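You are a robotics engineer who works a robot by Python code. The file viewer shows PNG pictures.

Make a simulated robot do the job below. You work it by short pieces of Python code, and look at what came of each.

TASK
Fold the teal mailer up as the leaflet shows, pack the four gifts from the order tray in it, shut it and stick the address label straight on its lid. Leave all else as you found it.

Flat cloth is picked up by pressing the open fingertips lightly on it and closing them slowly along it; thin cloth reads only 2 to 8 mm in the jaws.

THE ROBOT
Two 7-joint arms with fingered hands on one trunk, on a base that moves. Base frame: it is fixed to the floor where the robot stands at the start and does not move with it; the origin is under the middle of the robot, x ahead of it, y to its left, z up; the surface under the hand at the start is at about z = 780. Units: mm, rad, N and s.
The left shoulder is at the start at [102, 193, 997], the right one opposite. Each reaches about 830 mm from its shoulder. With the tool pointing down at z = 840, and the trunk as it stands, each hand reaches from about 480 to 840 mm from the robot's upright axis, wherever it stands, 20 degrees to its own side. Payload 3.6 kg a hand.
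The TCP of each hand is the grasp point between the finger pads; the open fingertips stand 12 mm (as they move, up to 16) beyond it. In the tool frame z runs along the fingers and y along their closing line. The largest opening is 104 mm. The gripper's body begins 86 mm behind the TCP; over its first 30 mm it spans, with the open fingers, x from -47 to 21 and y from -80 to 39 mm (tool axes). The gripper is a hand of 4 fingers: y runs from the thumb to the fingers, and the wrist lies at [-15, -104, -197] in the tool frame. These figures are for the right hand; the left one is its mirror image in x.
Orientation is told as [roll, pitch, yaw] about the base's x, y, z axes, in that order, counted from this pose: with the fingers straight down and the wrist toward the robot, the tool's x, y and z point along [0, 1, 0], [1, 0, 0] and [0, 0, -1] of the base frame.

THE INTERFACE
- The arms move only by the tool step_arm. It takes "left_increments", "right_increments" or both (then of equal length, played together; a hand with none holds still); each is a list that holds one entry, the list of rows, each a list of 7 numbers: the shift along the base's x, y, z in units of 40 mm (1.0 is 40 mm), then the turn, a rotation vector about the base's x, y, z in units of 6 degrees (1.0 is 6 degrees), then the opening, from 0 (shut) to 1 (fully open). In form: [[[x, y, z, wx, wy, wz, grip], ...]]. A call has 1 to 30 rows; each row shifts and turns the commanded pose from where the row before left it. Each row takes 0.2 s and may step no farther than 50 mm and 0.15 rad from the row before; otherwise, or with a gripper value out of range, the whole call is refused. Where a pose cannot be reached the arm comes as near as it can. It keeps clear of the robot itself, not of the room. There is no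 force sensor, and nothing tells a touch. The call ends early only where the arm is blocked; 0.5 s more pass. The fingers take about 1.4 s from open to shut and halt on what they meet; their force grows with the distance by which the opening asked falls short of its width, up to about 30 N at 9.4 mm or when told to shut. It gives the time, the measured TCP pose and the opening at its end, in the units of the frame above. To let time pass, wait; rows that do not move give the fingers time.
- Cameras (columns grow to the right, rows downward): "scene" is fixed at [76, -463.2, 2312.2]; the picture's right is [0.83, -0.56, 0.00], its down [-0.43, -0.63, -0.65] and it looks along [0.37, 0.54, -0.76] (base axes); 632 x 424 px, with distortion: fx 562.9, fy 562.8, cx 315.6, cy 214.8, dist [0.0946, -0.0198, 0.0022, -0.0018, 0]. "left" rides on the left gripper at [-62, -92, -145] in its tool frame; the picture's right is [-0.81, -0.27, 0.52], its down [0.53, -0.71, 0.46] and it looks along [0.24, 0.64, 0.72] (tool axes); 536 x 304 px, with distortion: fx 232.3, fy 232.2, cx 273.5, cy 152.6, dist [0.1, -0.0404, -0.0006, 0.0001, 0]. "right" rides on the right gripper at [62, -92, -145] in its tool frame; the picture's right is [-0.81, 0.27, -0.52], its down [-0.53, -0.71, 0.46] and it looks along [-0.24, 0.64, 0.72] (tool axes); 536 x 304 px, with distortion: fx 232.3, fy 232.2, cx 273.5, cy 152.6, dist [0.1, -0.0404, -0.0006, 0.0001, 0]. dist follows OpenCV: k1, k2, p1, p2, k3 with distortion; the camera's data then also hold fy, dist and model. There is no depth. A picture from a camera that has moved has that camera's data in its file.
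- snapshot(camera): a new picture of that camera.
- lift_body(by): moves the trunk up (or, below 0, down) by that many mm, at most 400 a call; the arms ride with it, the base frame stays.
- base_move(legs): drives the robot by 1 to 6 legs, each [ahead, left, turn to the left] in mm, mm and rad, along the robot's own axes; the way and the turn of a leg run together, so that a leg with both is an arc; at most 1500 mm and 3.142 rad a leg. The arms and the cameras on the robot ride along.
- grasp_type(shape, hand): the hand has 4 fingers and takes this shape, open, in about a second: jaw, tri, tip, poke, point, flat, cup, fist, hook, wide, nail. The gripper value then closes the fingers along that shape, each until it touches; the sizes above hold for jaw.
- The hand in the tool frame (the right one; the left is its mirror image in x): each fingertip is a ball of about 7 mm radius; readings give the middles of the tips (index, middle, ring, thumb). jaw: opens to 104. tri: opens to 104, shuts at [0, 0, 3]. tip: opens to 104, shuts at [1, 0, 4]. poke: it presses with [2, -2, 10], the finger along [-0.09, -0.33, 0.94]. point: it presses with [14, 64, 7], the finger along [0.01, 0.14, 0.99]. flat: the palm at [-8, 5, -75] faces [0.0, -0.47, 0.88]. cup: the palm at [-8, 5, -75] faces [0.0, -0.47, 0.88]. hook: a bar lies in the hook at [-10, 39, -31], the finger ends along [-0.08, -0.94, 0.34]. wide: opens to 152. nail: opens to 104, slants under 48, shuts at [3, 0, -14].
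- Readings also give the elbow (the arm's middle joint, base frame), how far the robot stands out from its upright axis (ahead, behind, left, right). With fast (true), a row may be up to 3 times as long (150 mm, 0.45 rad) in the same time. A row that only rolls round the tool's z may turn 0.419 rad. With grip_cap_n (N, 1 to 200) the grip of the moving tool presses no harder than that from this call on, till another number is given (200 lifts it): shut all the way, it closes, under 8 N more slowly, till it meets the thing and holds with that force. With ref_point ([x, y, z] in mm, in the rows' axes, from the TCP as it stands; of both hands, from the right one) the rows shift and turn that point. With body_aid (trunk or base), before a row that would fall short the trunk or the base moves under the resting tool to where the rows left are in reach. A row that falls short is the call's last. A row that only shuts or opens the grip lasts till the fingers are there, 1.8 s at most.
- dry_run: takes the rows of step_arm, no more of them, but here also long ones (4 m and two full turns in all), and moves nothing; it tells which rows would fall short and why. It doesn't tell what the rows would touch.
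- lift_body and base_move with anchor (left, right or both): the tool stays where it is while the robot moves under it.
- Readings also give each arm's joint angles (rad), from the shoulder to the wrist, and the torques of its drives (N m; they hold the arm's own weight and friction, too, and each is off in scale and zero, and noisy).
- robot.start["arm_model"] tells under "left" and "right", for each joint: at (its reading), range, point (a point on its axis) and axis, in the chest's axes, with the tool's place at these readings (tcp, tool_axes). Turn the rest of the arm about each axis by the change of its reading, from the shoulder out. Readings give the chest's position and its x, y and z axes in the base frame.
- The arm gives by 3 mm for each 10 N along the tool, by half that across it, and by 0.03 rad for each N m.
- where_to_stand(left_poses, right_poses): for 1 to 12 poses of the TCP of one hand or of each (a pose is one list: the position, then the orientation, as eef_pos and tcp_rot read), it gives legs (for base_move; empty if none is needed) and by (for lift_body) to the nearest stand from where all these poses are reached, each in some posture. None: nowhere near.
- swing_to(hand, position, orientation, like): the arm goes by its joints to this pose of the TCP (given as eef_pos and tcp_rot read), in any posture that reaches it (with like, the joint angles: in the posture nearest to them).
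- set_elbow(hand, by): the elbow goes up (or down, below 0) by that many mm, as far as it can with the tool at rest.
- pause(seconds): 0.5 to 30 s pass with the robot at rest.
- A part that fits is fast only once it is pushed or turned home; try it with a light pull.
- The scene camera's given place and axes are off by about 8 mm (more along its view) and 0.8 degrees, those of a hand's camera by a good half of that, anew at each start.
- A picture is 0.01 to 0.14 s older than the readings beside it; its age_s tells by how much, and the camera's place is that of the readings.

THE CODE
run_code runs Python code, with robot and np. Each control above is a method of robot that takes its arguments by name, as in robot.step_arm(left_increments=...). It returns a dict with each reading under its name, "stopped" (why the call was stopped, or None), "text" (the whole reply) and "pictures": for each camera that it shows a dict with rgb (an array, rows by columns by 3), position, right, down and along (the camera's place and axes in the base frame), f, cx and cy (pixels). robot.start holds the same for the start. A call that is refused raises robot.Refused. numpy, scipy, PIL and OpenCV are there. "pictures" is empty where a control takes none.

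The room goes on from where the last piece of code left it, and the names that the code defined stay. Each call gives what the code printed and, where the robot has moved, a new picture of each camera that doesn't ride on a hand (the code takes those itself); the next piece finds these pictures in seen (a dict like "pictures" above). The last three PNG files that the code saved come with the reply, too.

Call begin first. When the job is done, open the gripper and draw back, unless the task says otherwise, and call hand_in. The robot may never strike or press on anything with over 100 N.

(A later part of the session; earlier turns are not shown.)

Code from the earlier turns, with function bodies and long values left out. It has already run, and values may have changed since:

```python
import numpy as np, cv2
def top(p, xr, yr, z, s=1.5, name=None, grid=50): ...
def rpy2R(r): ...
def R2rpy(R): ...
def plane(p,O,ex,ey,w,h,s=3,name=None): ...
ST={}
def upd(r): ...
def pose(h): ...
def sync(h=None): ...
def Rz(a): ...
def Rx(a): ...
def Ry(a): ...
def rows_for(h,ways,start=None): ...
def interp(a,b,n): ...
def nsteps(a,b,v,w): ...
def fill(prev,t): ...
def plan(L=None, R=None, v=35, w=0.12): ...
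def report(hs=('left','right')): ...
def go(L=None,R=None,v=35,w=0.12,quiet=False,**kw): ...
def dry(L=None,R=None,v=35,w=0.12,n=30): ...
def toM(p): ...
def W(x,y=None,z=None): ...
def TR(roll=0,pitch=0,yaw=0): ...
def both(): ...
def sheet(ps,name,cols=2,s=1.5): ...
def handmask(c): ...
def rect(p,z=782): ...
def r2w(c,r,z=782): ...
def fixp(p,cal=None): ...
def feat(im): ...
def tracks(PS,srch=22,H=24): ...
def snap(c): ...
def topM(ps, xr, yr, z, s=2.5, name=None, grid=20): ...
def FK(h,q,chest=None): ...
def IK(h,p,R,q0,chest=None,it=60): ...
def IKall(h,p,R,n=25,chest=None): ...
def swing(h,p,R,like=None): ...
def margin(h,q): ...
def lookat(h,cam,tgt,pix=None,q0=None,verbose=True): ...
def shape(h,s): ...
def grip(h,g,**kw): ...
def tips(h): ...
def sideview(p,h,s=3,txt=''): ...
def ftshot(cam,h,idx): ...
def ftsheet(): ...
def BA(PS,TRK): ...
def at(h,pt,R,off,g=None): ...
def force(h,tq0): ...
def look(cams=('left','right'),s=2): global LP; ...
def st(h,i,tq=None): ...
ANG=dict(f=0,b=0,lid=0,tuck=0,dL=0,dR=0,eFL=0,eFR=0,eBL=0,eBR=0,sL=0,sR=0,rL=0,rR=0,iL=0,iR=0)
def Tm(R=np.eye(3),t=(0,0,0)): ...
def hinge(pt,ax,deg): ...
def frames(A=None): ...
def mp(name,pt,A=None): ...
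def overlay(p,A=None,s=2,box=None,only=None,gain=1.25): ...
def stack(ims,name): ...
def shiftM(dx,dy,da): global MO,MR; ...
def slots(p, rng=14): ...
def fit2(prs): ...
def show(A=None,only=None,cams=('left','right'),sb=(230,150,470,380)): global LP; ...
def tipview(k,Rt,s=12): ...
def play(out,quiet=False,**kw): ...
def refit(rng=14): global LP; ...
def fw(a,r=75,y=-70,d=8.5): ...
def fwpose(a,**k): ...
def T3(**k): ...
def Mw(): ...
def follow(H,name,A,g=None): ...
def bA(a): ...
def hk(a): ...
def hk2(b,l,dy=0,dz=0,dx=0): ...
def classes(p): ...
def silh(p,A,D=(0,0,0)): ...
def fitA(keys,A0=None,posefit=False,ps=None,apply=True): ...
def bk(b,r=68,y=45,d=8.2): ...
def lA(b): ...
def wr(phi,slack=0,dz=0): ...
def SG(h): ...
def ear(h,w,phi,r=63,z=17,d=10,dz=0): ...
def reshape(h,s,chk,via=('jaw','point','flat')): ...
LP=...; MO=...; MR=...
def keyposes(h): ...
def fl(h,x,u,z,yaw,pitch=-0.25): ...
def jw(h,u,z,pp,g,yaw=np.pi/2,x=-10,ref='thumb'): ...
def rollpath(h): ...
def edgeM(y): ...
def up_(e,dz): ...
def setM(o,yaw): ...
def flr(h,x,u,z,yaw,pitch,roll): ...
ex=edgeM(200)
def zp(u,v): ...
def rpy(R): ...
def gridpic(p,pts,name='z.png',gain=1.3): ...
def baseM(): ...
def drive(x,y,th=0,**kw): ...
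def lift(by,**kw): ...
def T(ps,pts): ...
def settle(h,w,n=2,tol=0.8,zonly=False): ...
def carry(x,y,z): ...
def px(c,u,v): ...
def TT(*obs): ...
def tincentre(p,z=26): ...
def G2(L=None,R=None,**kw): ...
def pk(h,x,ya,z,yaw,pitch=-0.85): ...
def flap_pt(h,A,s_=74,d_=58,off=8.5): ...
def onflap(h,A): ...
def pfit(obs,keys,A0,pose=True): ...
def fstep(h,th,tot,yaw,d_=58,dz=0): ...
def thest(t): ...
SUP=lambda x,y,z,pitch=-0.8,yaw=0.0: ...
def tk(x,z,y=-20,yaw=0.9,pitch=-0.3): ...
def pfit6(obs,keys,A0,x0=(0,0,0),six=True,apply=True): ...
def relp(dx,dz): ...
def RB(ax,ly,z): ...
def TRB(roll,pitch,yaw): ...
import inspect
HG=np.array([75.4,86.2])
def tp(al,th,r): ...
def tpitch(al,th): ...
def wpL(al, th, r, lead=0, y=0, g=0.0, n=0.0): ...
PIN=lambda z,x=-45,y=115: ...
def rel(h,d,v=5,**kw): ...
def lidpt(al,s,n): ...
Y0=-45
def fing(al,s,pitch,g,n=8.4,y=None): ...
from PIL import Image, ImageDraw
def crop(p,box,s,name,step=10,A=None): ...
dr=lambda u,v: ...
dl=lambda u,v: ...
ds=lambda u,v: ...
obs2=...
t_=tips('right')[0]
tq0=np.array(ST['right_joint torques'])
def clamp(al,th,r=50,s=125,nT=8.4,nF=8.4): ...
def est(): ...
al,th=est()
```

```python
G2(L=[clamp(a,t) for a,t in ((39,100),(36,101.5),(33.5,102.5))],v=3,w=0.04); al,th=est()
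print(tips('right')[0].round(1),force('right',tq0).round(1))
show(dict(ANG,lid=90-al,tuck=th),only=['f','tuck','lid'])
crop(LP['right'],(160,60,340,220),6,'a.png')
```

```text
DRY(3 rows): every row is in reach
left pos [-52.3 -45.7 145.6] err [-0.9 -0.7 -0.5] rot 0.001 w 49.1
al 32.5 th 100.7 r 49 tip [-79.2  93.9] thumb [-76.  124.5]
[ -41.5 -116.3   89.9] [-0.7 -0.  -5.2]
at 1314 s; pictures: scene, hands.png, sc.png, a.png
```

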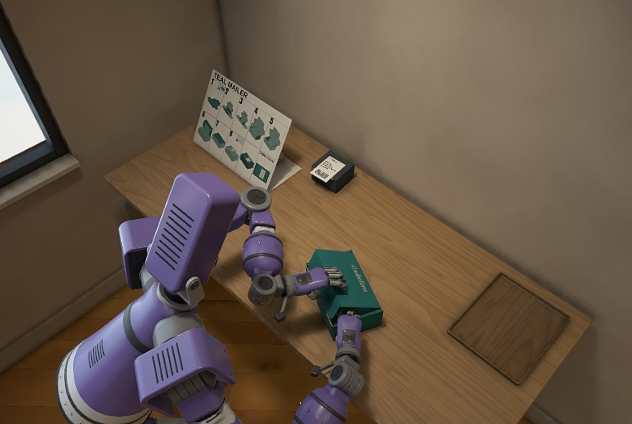

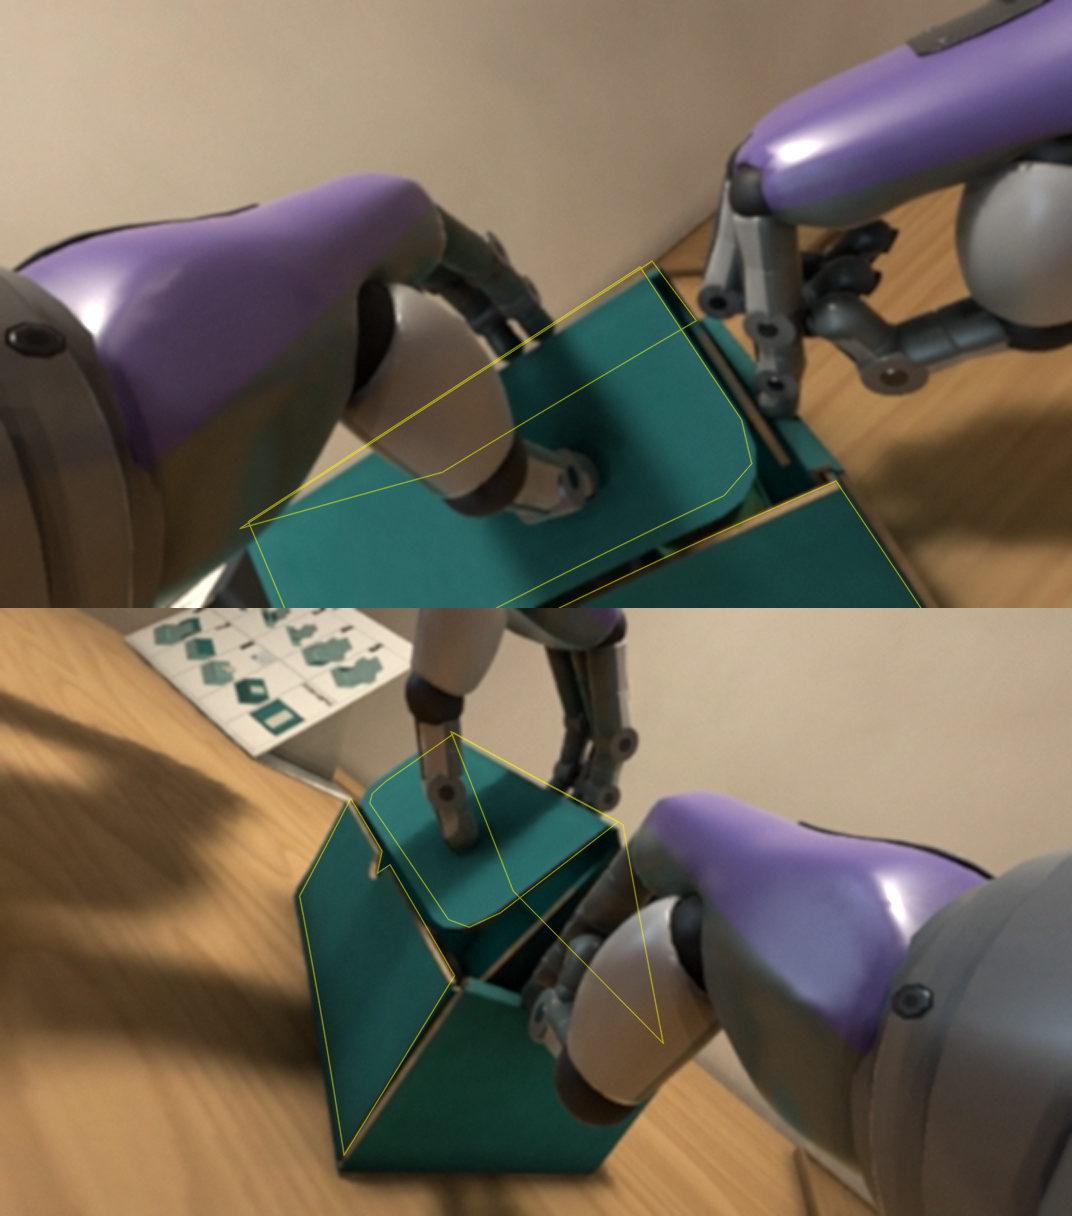

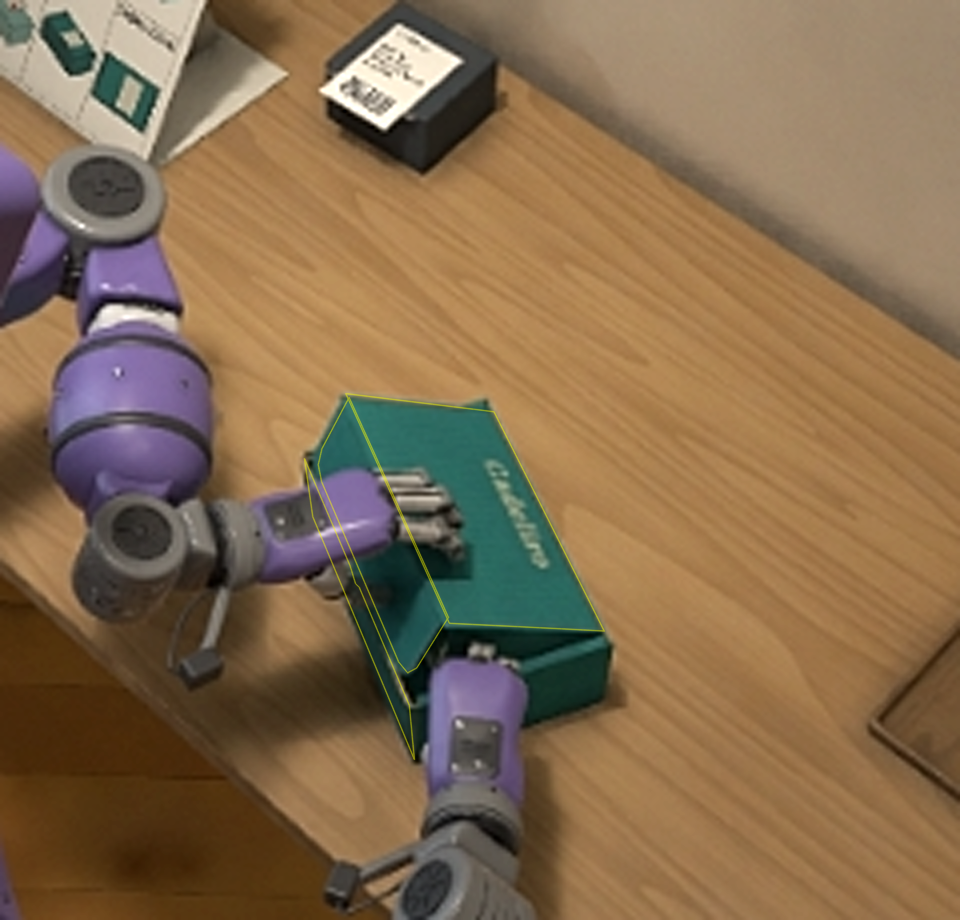

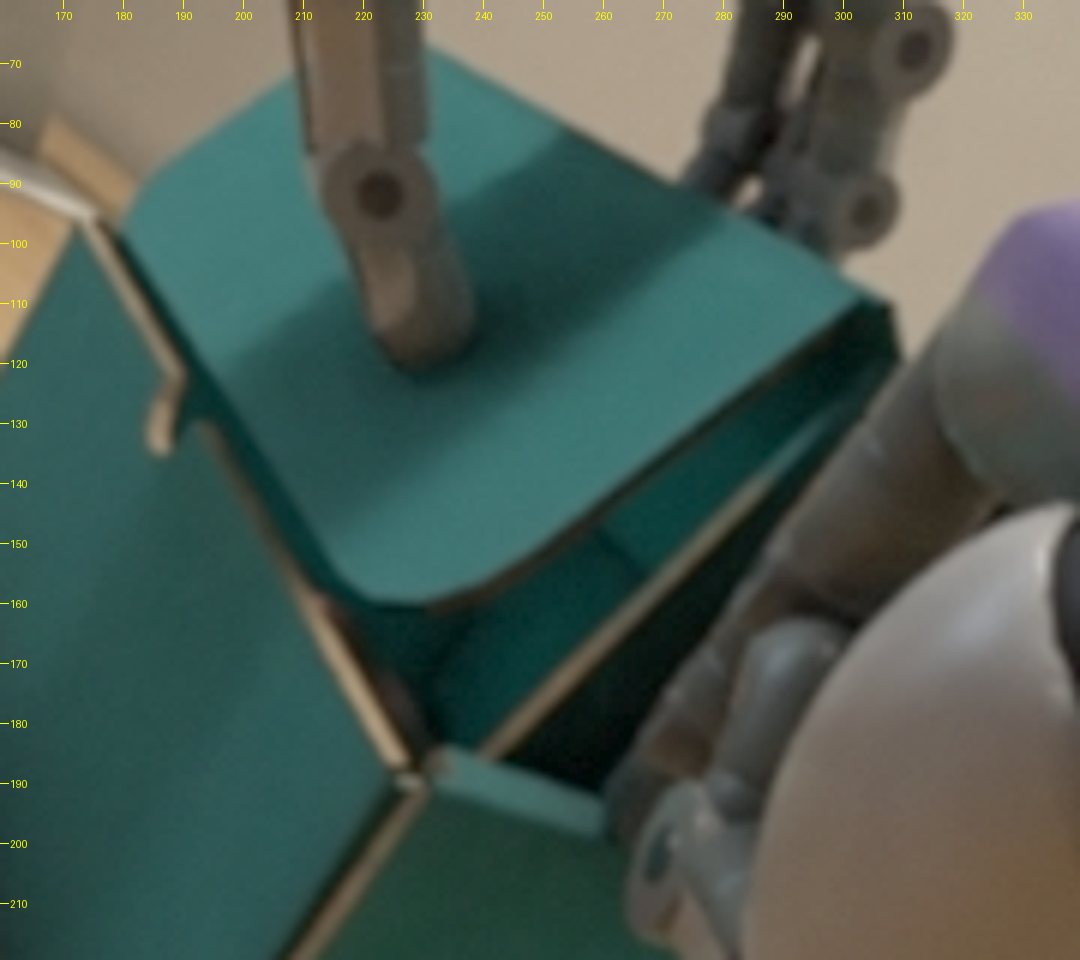

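```python
G2(L=[clamp(33.5,105.5)],v=3,w=0.04); est()
G2(L=[clamp(a,105.5) for a in (32,30.5,29,27.5)],v=2,w=0.03); al,th=est()
print(tips('right')[0].round(1),force('right',tq0).round(1))
show(dict(ANG,lid=90-al,tuck=th),only=['f','tuck','lid'])
crop(LP['right'],(160,60,340,220),6,'a.png')
```

```text
DRY(1 rows): every row is in reach
left pos [-51.  -45.6 145.1] err [-0.6 -0.6 -0.3] rot 0.003 w 48.2
al 33.0 th 103.8 r 50 tip [-75.3  93.6] thumb [-73.9 123.2]
DRY(4 rows): every row is in reach
left pos [-56.  -44.3 130.2] err [-0.2  0.7 -1.7] rot 0.005 w 47.6
al 26.5 th 104.5 r 50 tip [-74.1  76.4] thumb [-76.5 105.9]
[ -41.5 -116.3   89.9] [-0.5  0.2 -5.2]
at 1316 s; pictures: scene, hands.png, sc.png, a.png
```

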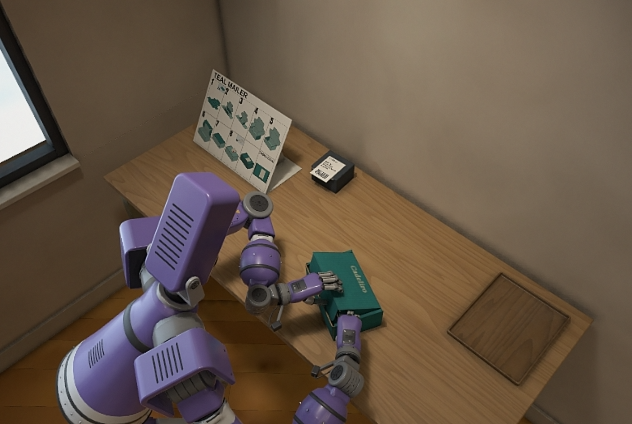

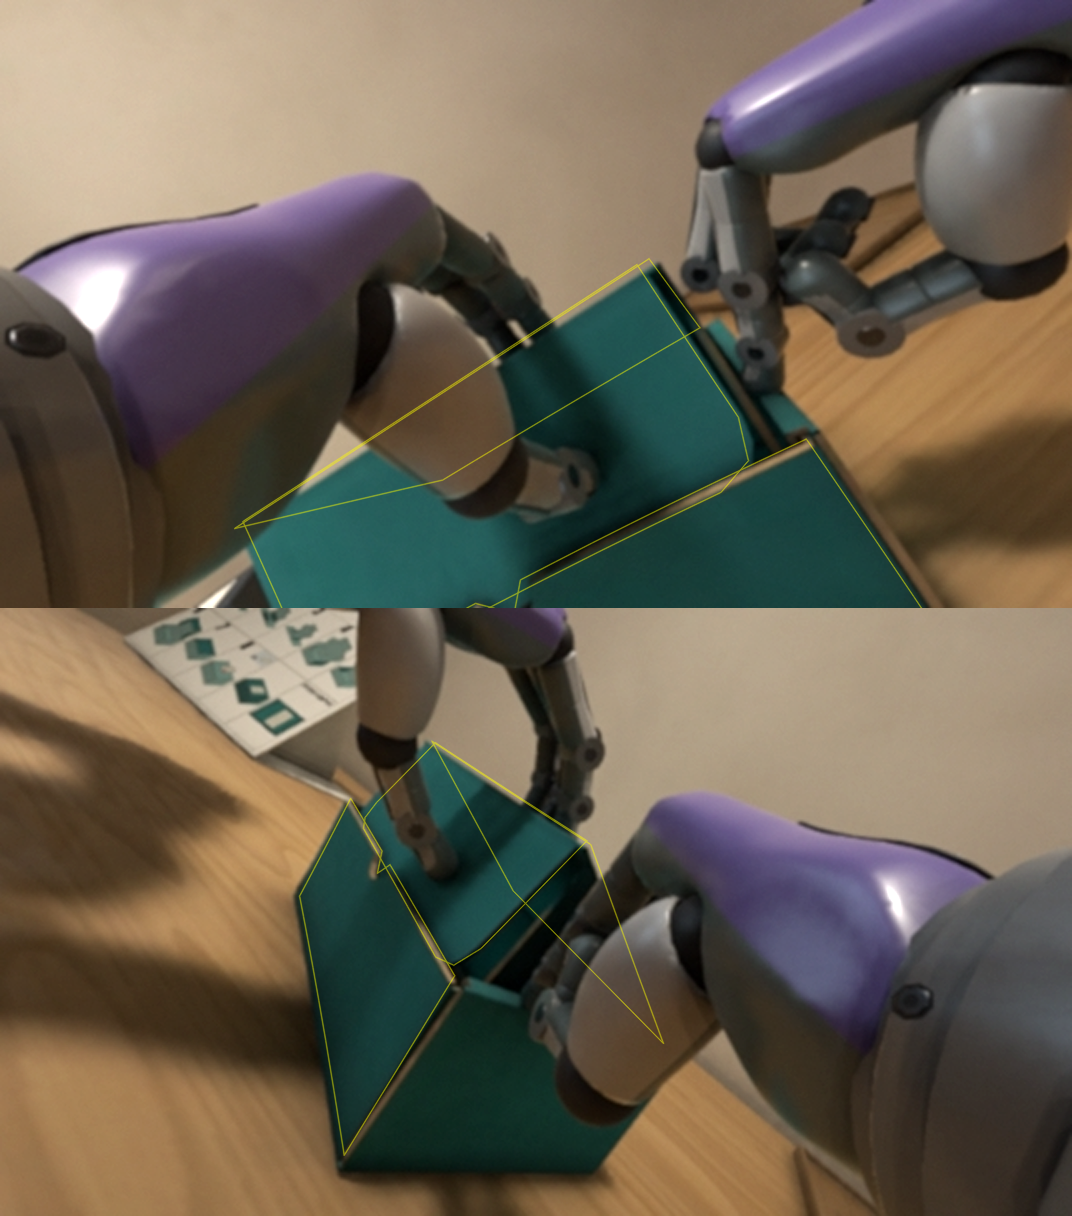

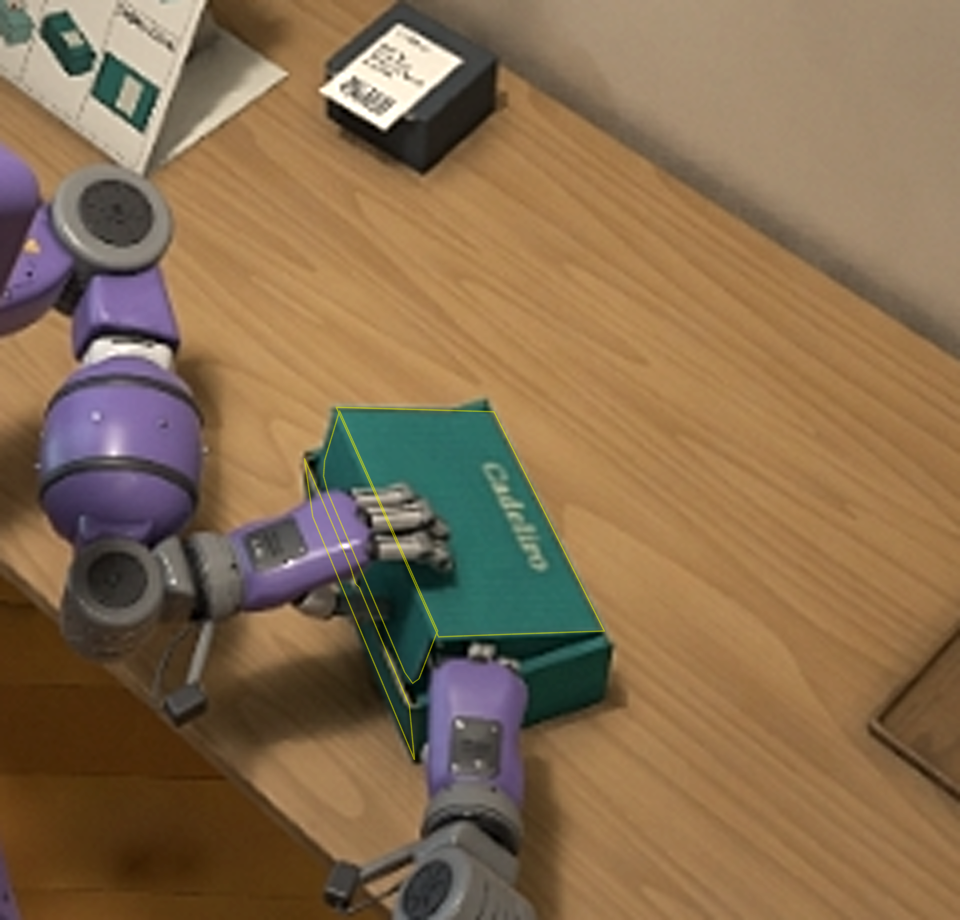

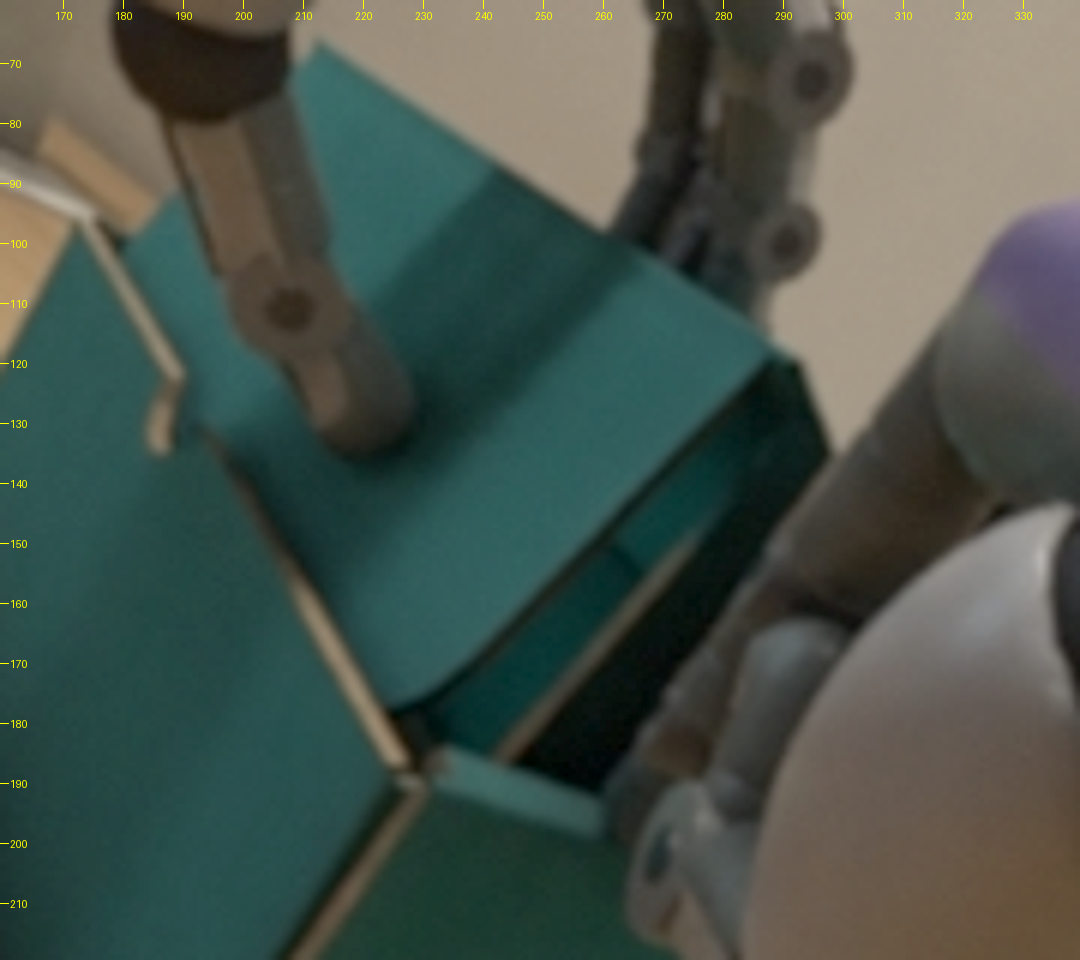

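```python
G2(L=[clamp(26,103),clamp(25.5,100),clamp(25.5,96),clamp(25.5,90,r=47),fing(25,125,-0.45,0.58)],v=2,w=0.03)
G2(L=[fing(a,s,-0.35,0.68) for a,s in ((22,127),(19,129),(16,131),(13,133))],v=3,w=0.04)
print(tips('left').round(1),tips('right')[0].round(1),force('right',tq0).round(1))
show(dict(ANG,lid=78,tuck=98),only=['f','tuck','lid'])
```

```text
DRY(6 rows): every row is in reach
left pos [-68.8 -44.6 131.9] err [ 0.6  0.4 -1.7] rot 0.005 w 58.9
DRY(4 rows): every row is in reach
left pos [-92.5 -44.  112.4] err [ 0.8  1.  -0.7] rot 0.009 w 69.2
[[ -51.5  -51.4  123.3]
 [ -51.6  -33.2  122.6]
 [ -52.5  -15.7  127.2]
 [-132.   -44.    94.6]] [ -41.3 -116.4   89.8] [-0.8 -0.  -5.4]
at 1323 s; pictures: scene, hands.png, sc.png
```

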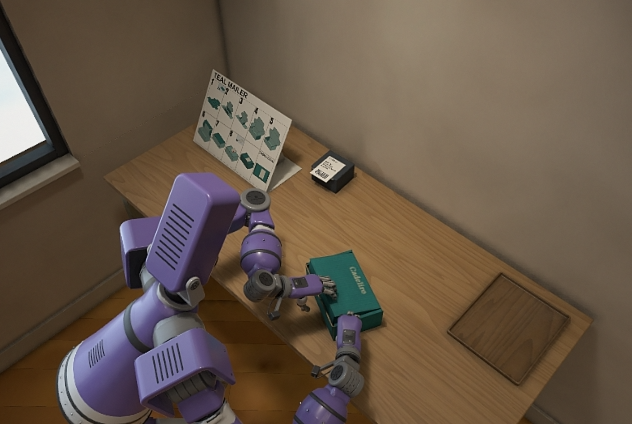

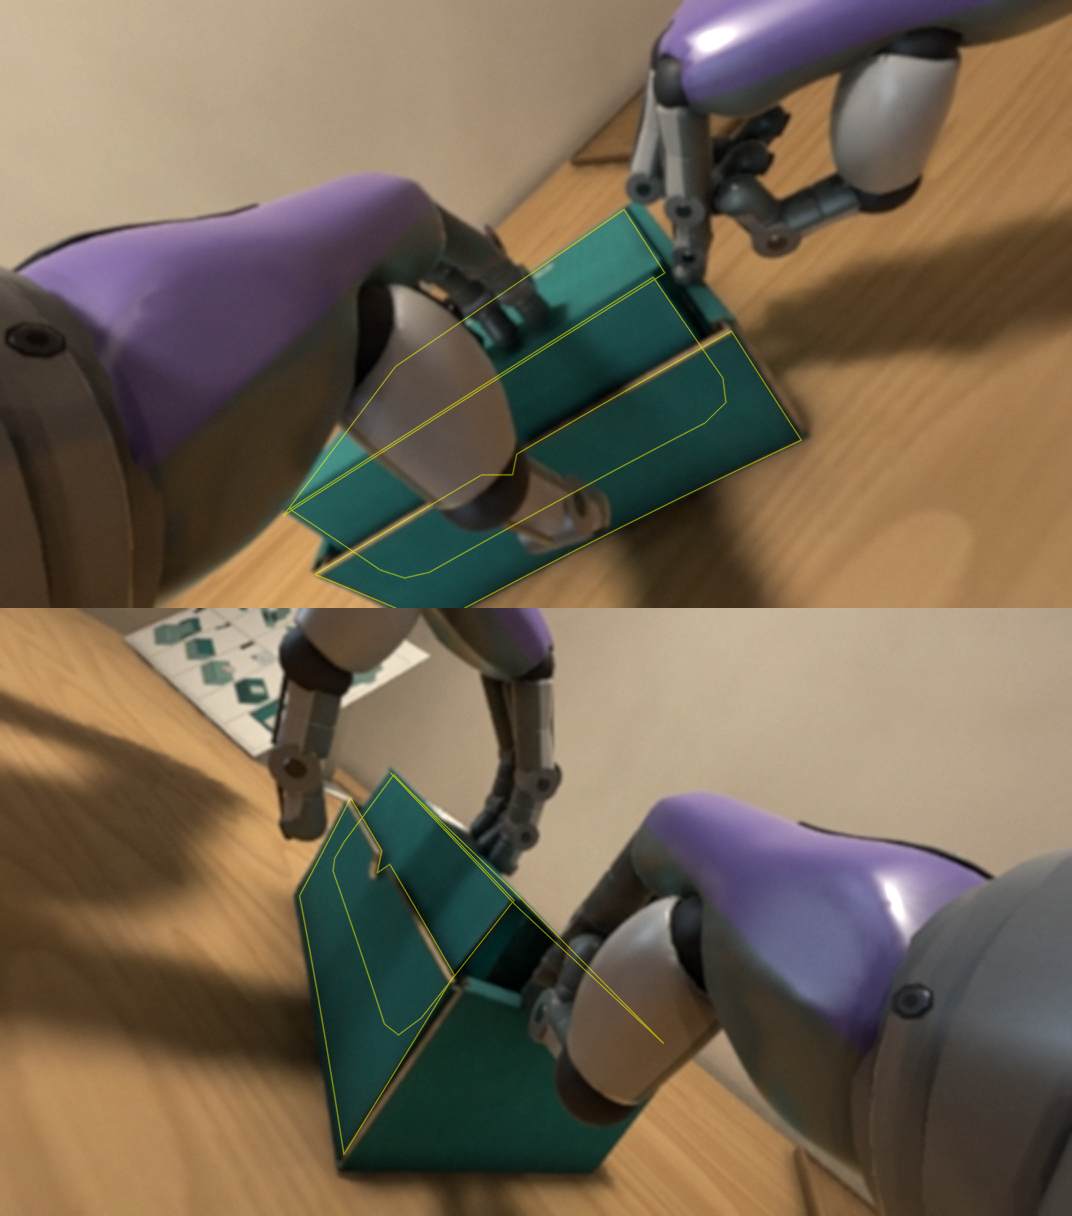

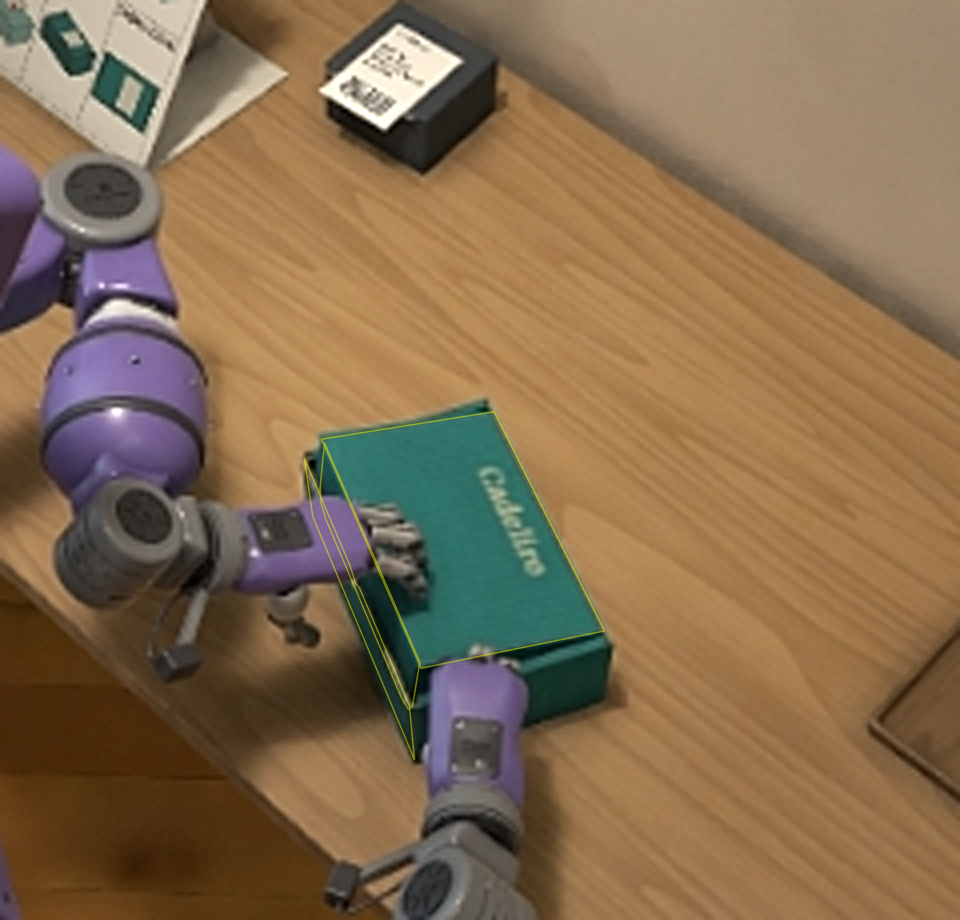

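```python
rel('right',(0,-1,14),v=5); rel('right',(0,-70,10),v=20)
tqL=np.array(ST['left_joint torques'])
for a in (9,6,4,2,1,0,-1):
    go(L=[fing(a,135,-0.35,0.68)],v=3,quiet=True)
    print(a,tips('left')[:2].round(1).tolist(),force('left',tqL).round(1))
show(dict(ANG,lid=90,tuck=90),only=['f','tuck','lid'])
```

```text
9 [[-53.4, -48.9, 114.7], [-53.5, -31.4, 115.8]] [-3.   2.7 -0.9]
6 [[-54.8, -51.0, 106.6], [-55.8, -33.6, 105.5]] [-0.3 -0.1 -2. ]
4 [[-55.2, -51.8, 103.1], [-57.0, -34.2, 103.9]] [-2.3  2.  -0.6]
2 [[-55.3, -50.8, 98.2], [-57.5, -33.3, 98.5]] [-2.1  1.2 -0.6]
1 [[-58.1, -50.0, 95.2], [-57.9, -32.2, 95.4]] [-2.5  2.4  0. ]
0 [[-56.9, -50.1, 94.5], [-58.9, -33.1, 94.9]] [-2.6  2.4 -0.3]
-1 [[-57.8, -50.1, 91.6], [-58.7, -32.3, 92.0]] [-1.7  1.5 -0.3]
at 1331 s; pictures: scene, hands.png, sc.png
```

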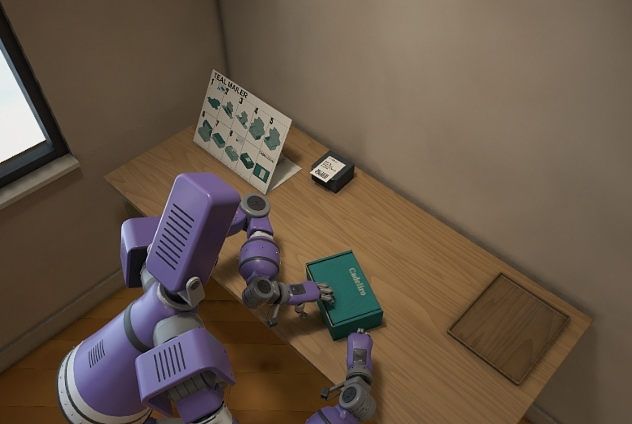

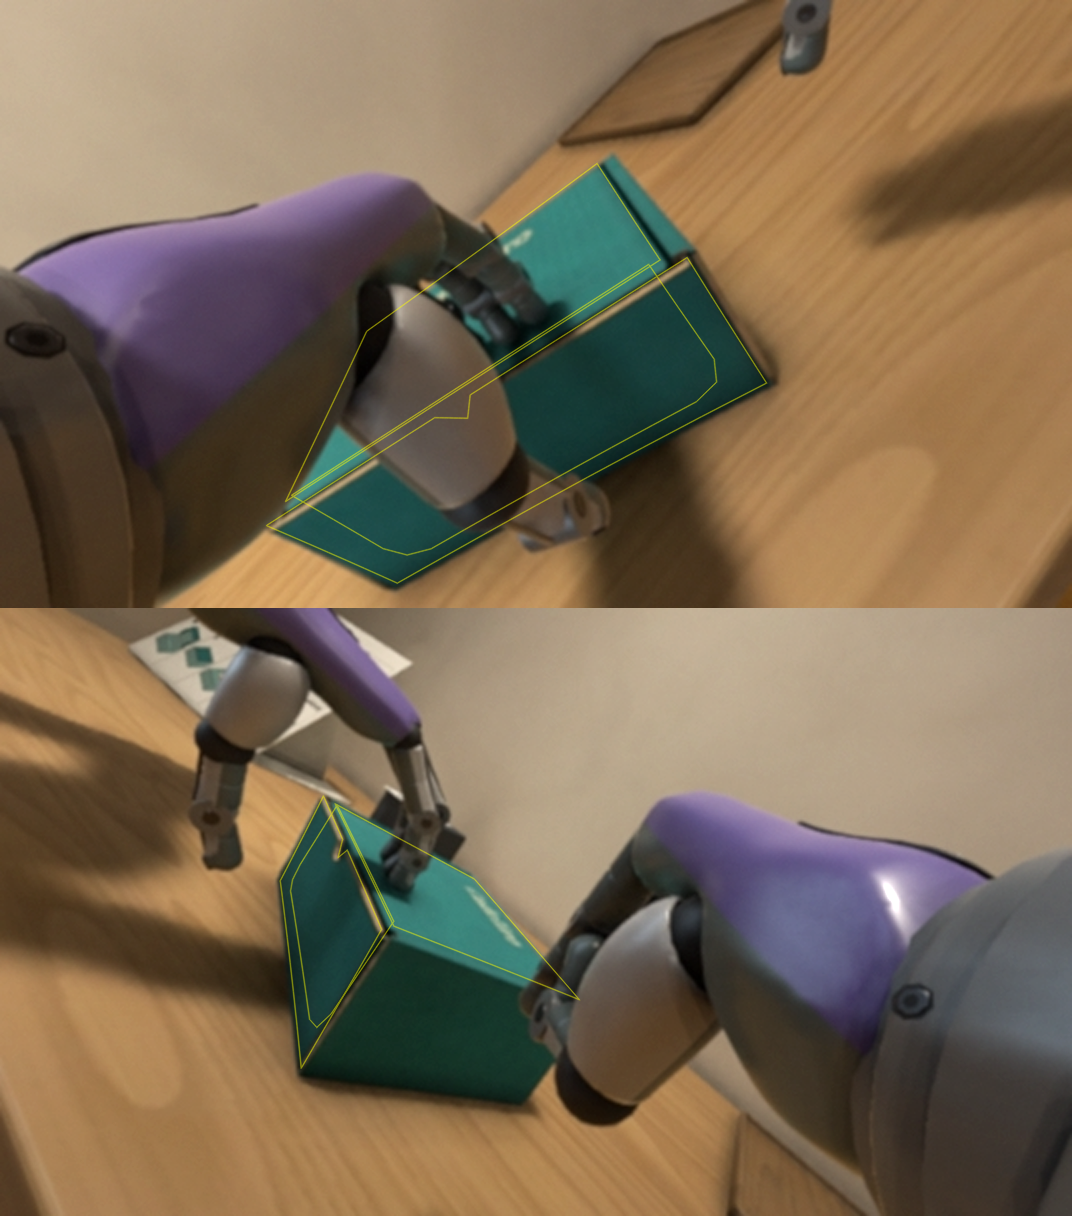

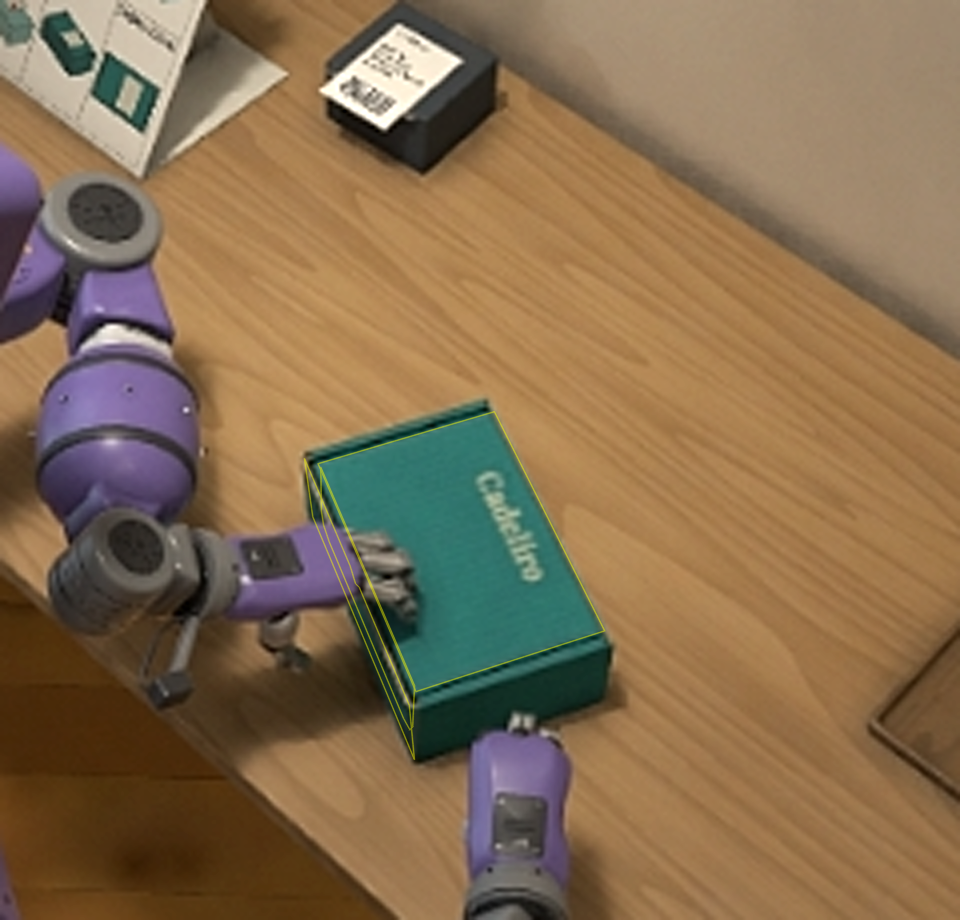

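```python
for a in (-2,-3,-4):
    go(L=[fing(a,135,-0.35,0.68)],v=3,quiet=True)
    F=force('left',tqL); print(a,tips('left')[:2].round(1).tolist(),F.round(1))
    if abs(F[2])>7: break
robot.pause(seconds=5.0)
p_dn=snap('right')
go(L=[fing(a,135,-0.35,0.68) for a in (-2,0,2,4,6,8,10)],v=1.2,quiet=True)
go(L=[fing(20,135,-0.35,0.68)],v=5,quiet=True)
robot.pause(seconds=2.0)
show(dict(ANG,lid=90,tuck=90),only=['f','tuck','lid'])
a1=crop(p_dn,(140,80,300,240),5,'a.png'); a2=crop(LP['right'],(140,80,300,240),5,'a.png')
im=Image.new('RGB',(1600,800)); im.paste(a1,(0,0)); im.paste(a2,(800,0)); im.save('a.png')
```

```text
-2 [[-56.6, -50.4, 88.8], [-56.9, -33.1, 89.2]] [-2.   0.6 -0.6]
-3 [[-57.2, -51.7, 88.0], [-58.4, -32.9, 87.5]] [-3.   2.  -2.6]
-4 [[-55.7, -51.5, 87.8], [-55.4, -33.9, 90.0]] [-2.1  0.7 -5.3]
at 1347 s; pictures: scene, hands.png, sc.png, a.png
```

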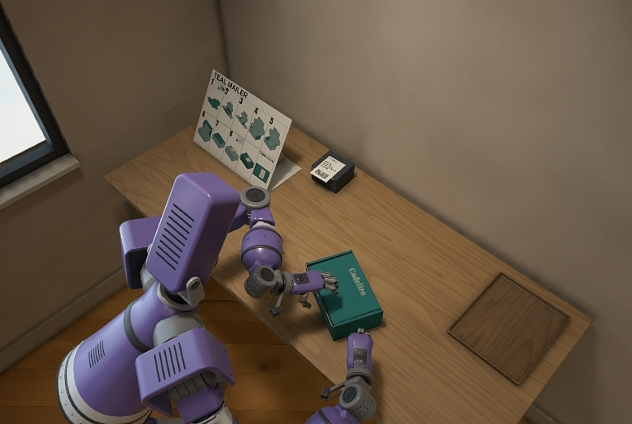

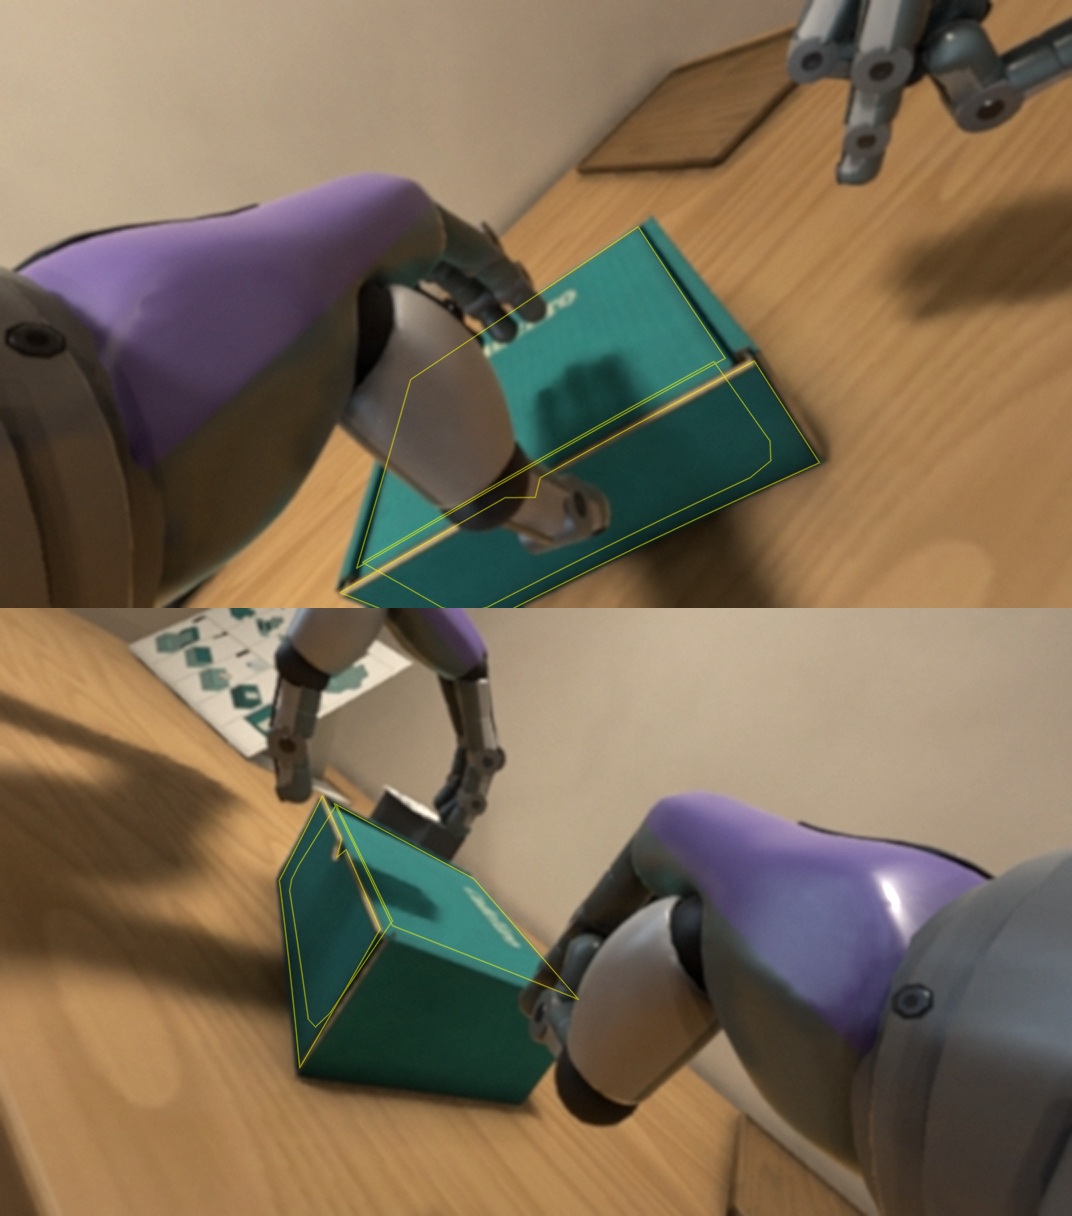

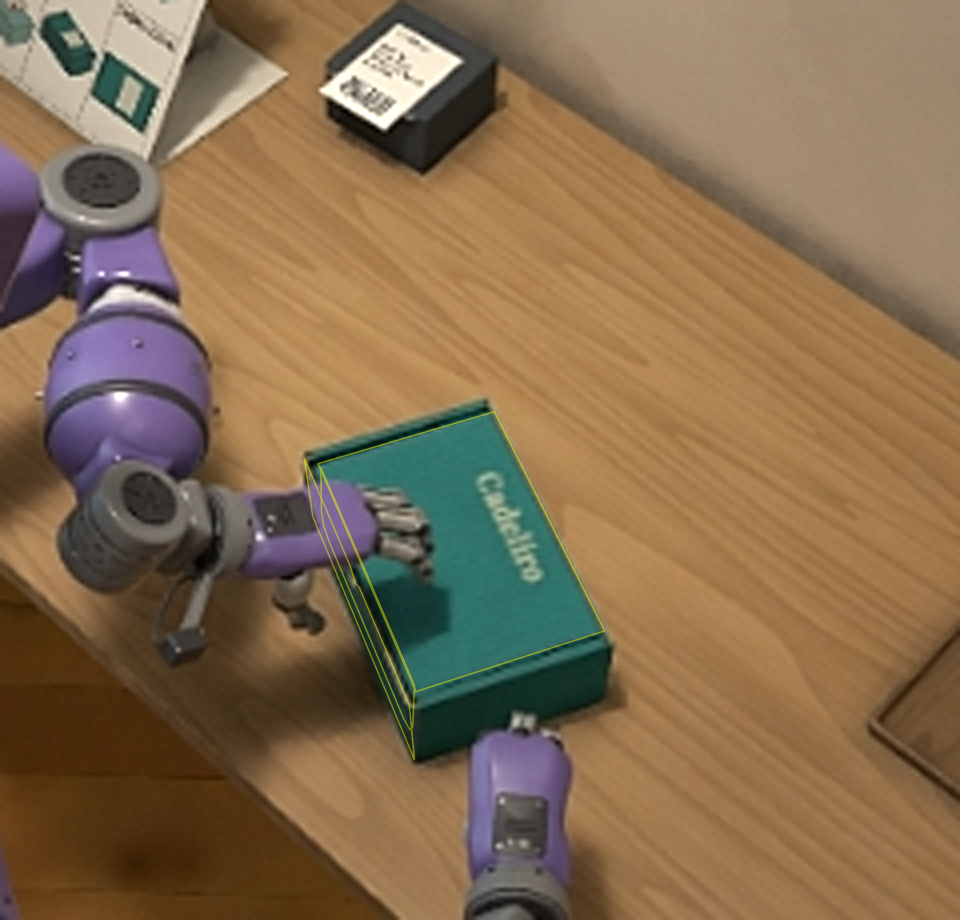

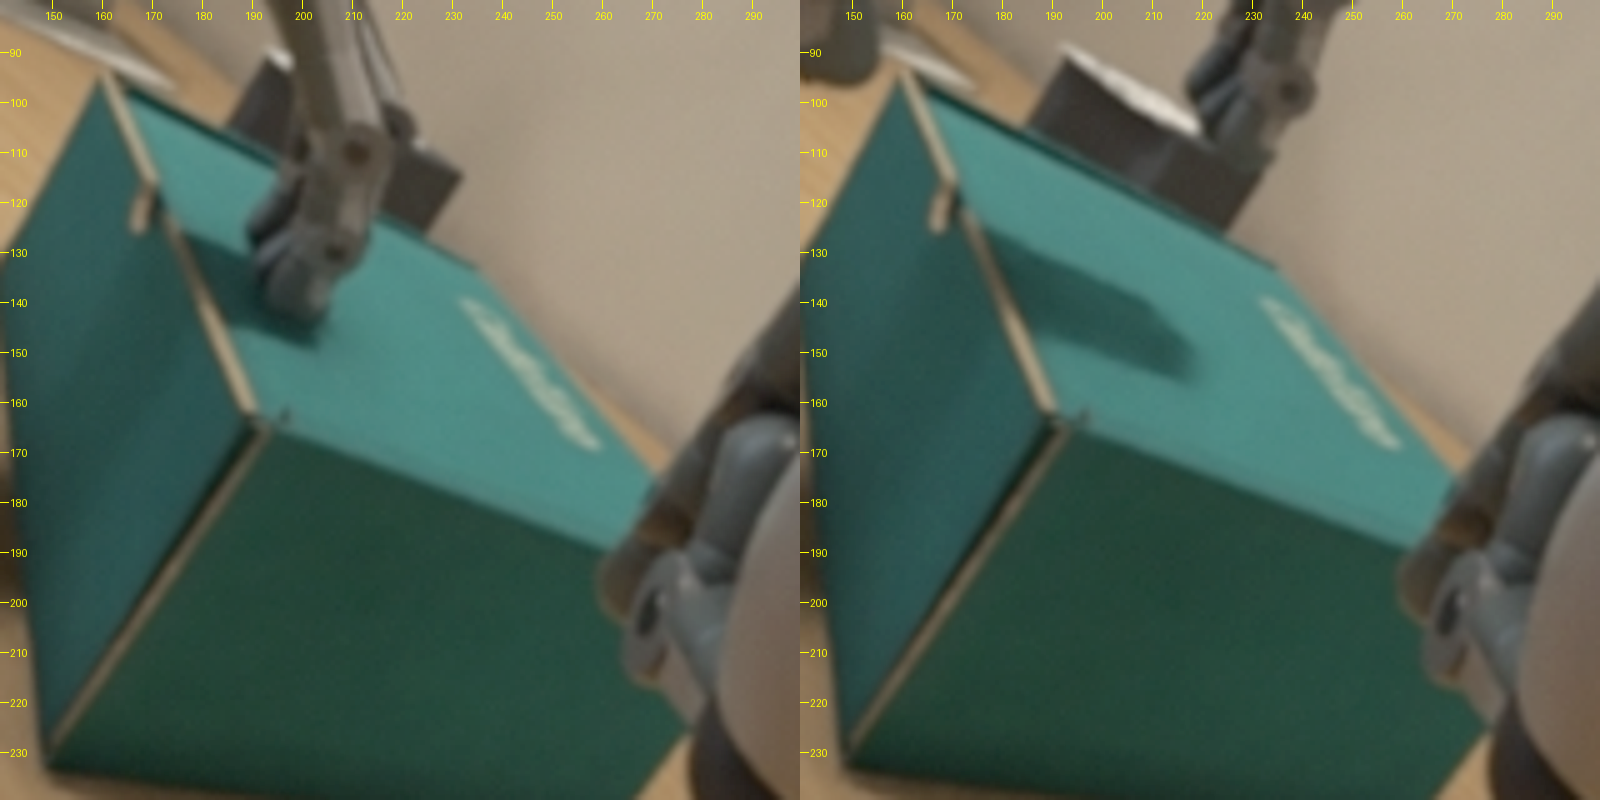

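```python
BOXF=(MO.copy(),float(np.arctan2(MR[1,0],MR[0,0]))); print(BOXF)
ref_shut=LP['scene']
G2(L=[(W(-80,60,230),TR(0,-0.6,0),0.7)],R=[pk('right',-60,250,230,0.6,-0.7)],v=25)
# table frame: origin on the front edge, in front of the printer
ex=np.array([np.cos(0.212),np.sin(0.212),0]); ey=np.array([-ex[1],ex[0],0])
e0=np.array([448.,327.,781.]); pr=np.array([980.,770.,781.])
TO=e0+ey*((pr-e0)@ey); print(TO,(pr-TO)@ex)
setM(TO,0.212); print(baseM(), toM(BOXF[0]), toM(np.array([675.,1010.,781.])))
report()
sp=snap('scene')
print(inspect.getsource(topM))
topM([sp],(300,800),(-200,350),781+60,2,'a.png',50)
```

```text
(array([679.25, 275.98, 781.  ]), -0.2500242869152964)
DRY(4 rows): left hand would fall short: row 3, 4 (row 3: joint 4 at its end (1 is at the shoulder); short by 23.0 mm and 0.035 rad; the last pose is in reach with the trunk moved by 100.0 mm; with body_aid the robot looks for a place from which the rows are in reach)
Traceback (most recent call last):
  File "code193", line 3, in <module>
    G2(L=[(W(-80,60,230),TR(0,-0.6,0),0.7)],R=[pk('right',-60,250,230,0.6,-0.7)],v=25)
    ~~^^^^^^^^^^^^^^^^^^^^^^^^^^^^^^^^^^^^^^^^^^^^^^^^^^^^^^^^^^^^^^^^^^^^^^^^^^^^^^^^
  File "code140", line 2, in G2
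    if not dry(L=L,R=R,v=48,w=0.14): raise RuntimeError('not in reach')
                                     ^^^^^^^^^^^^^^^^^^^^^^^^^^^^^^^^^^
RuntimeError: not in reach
at 1347 s; pictures: scene
```

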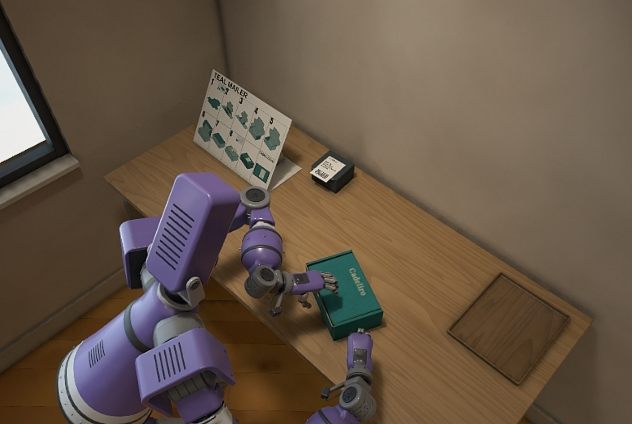

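```python
G2(L=[(W(-10,20,230),TR(0,-0.6,0),0.7)],R=[pk('right',-40,250,230,0.6,-0.7)],v=25)
ex=np.array([np.cos(0.212),np.sin(0.212),0]); ey=np.array([-ex[1],ex[0],0])
e0=np.array([448.,327.,781.]); pr=np.array([980.,770.,781.])
TO=e0+ey*((pr-e0)@ey); print(TO,(pr-TO)@ex)
setM(TO,0.212); print(baseM(), toM(BOXF[0]), toM(np.array([675.,1010.,781.])))
report()
sp=snap('scene')
topM([sp],(250,750),(-200,350),781+60,2,'a.png',50)
```

```text
DRY(4 rows): every row is in reach
left pos [ -8.4  20.  228.4] err [ 1.6 -0.  -1.6] rot 0.003 w 71.0
right pos [ -39.  -253.4  234.9] err [ 1.2 -0.3  2.2] rot 0.004 w 0.3
[380.43 640.95 781.  ] 613.3036905722996
M: [380.43 640.95 781.  ] 0.21200000000000005
(array([-313.32, -213.3 ]), np.float64(-0.44800000000000006)) [ 215.34 -419.68    0.  ] [365.63 298.8    0.  ]
left pos [ 216.8 -398.1  228.4] err [ 1.5 -0.8 -1.6] rot 0.003 w 71.0
right pos [  67.5 -629.1  234.9] err [ 0.9 -0.8  2.2] rot 0.004 w 0.3
at 1349 s; pictures: scene, a.png
```

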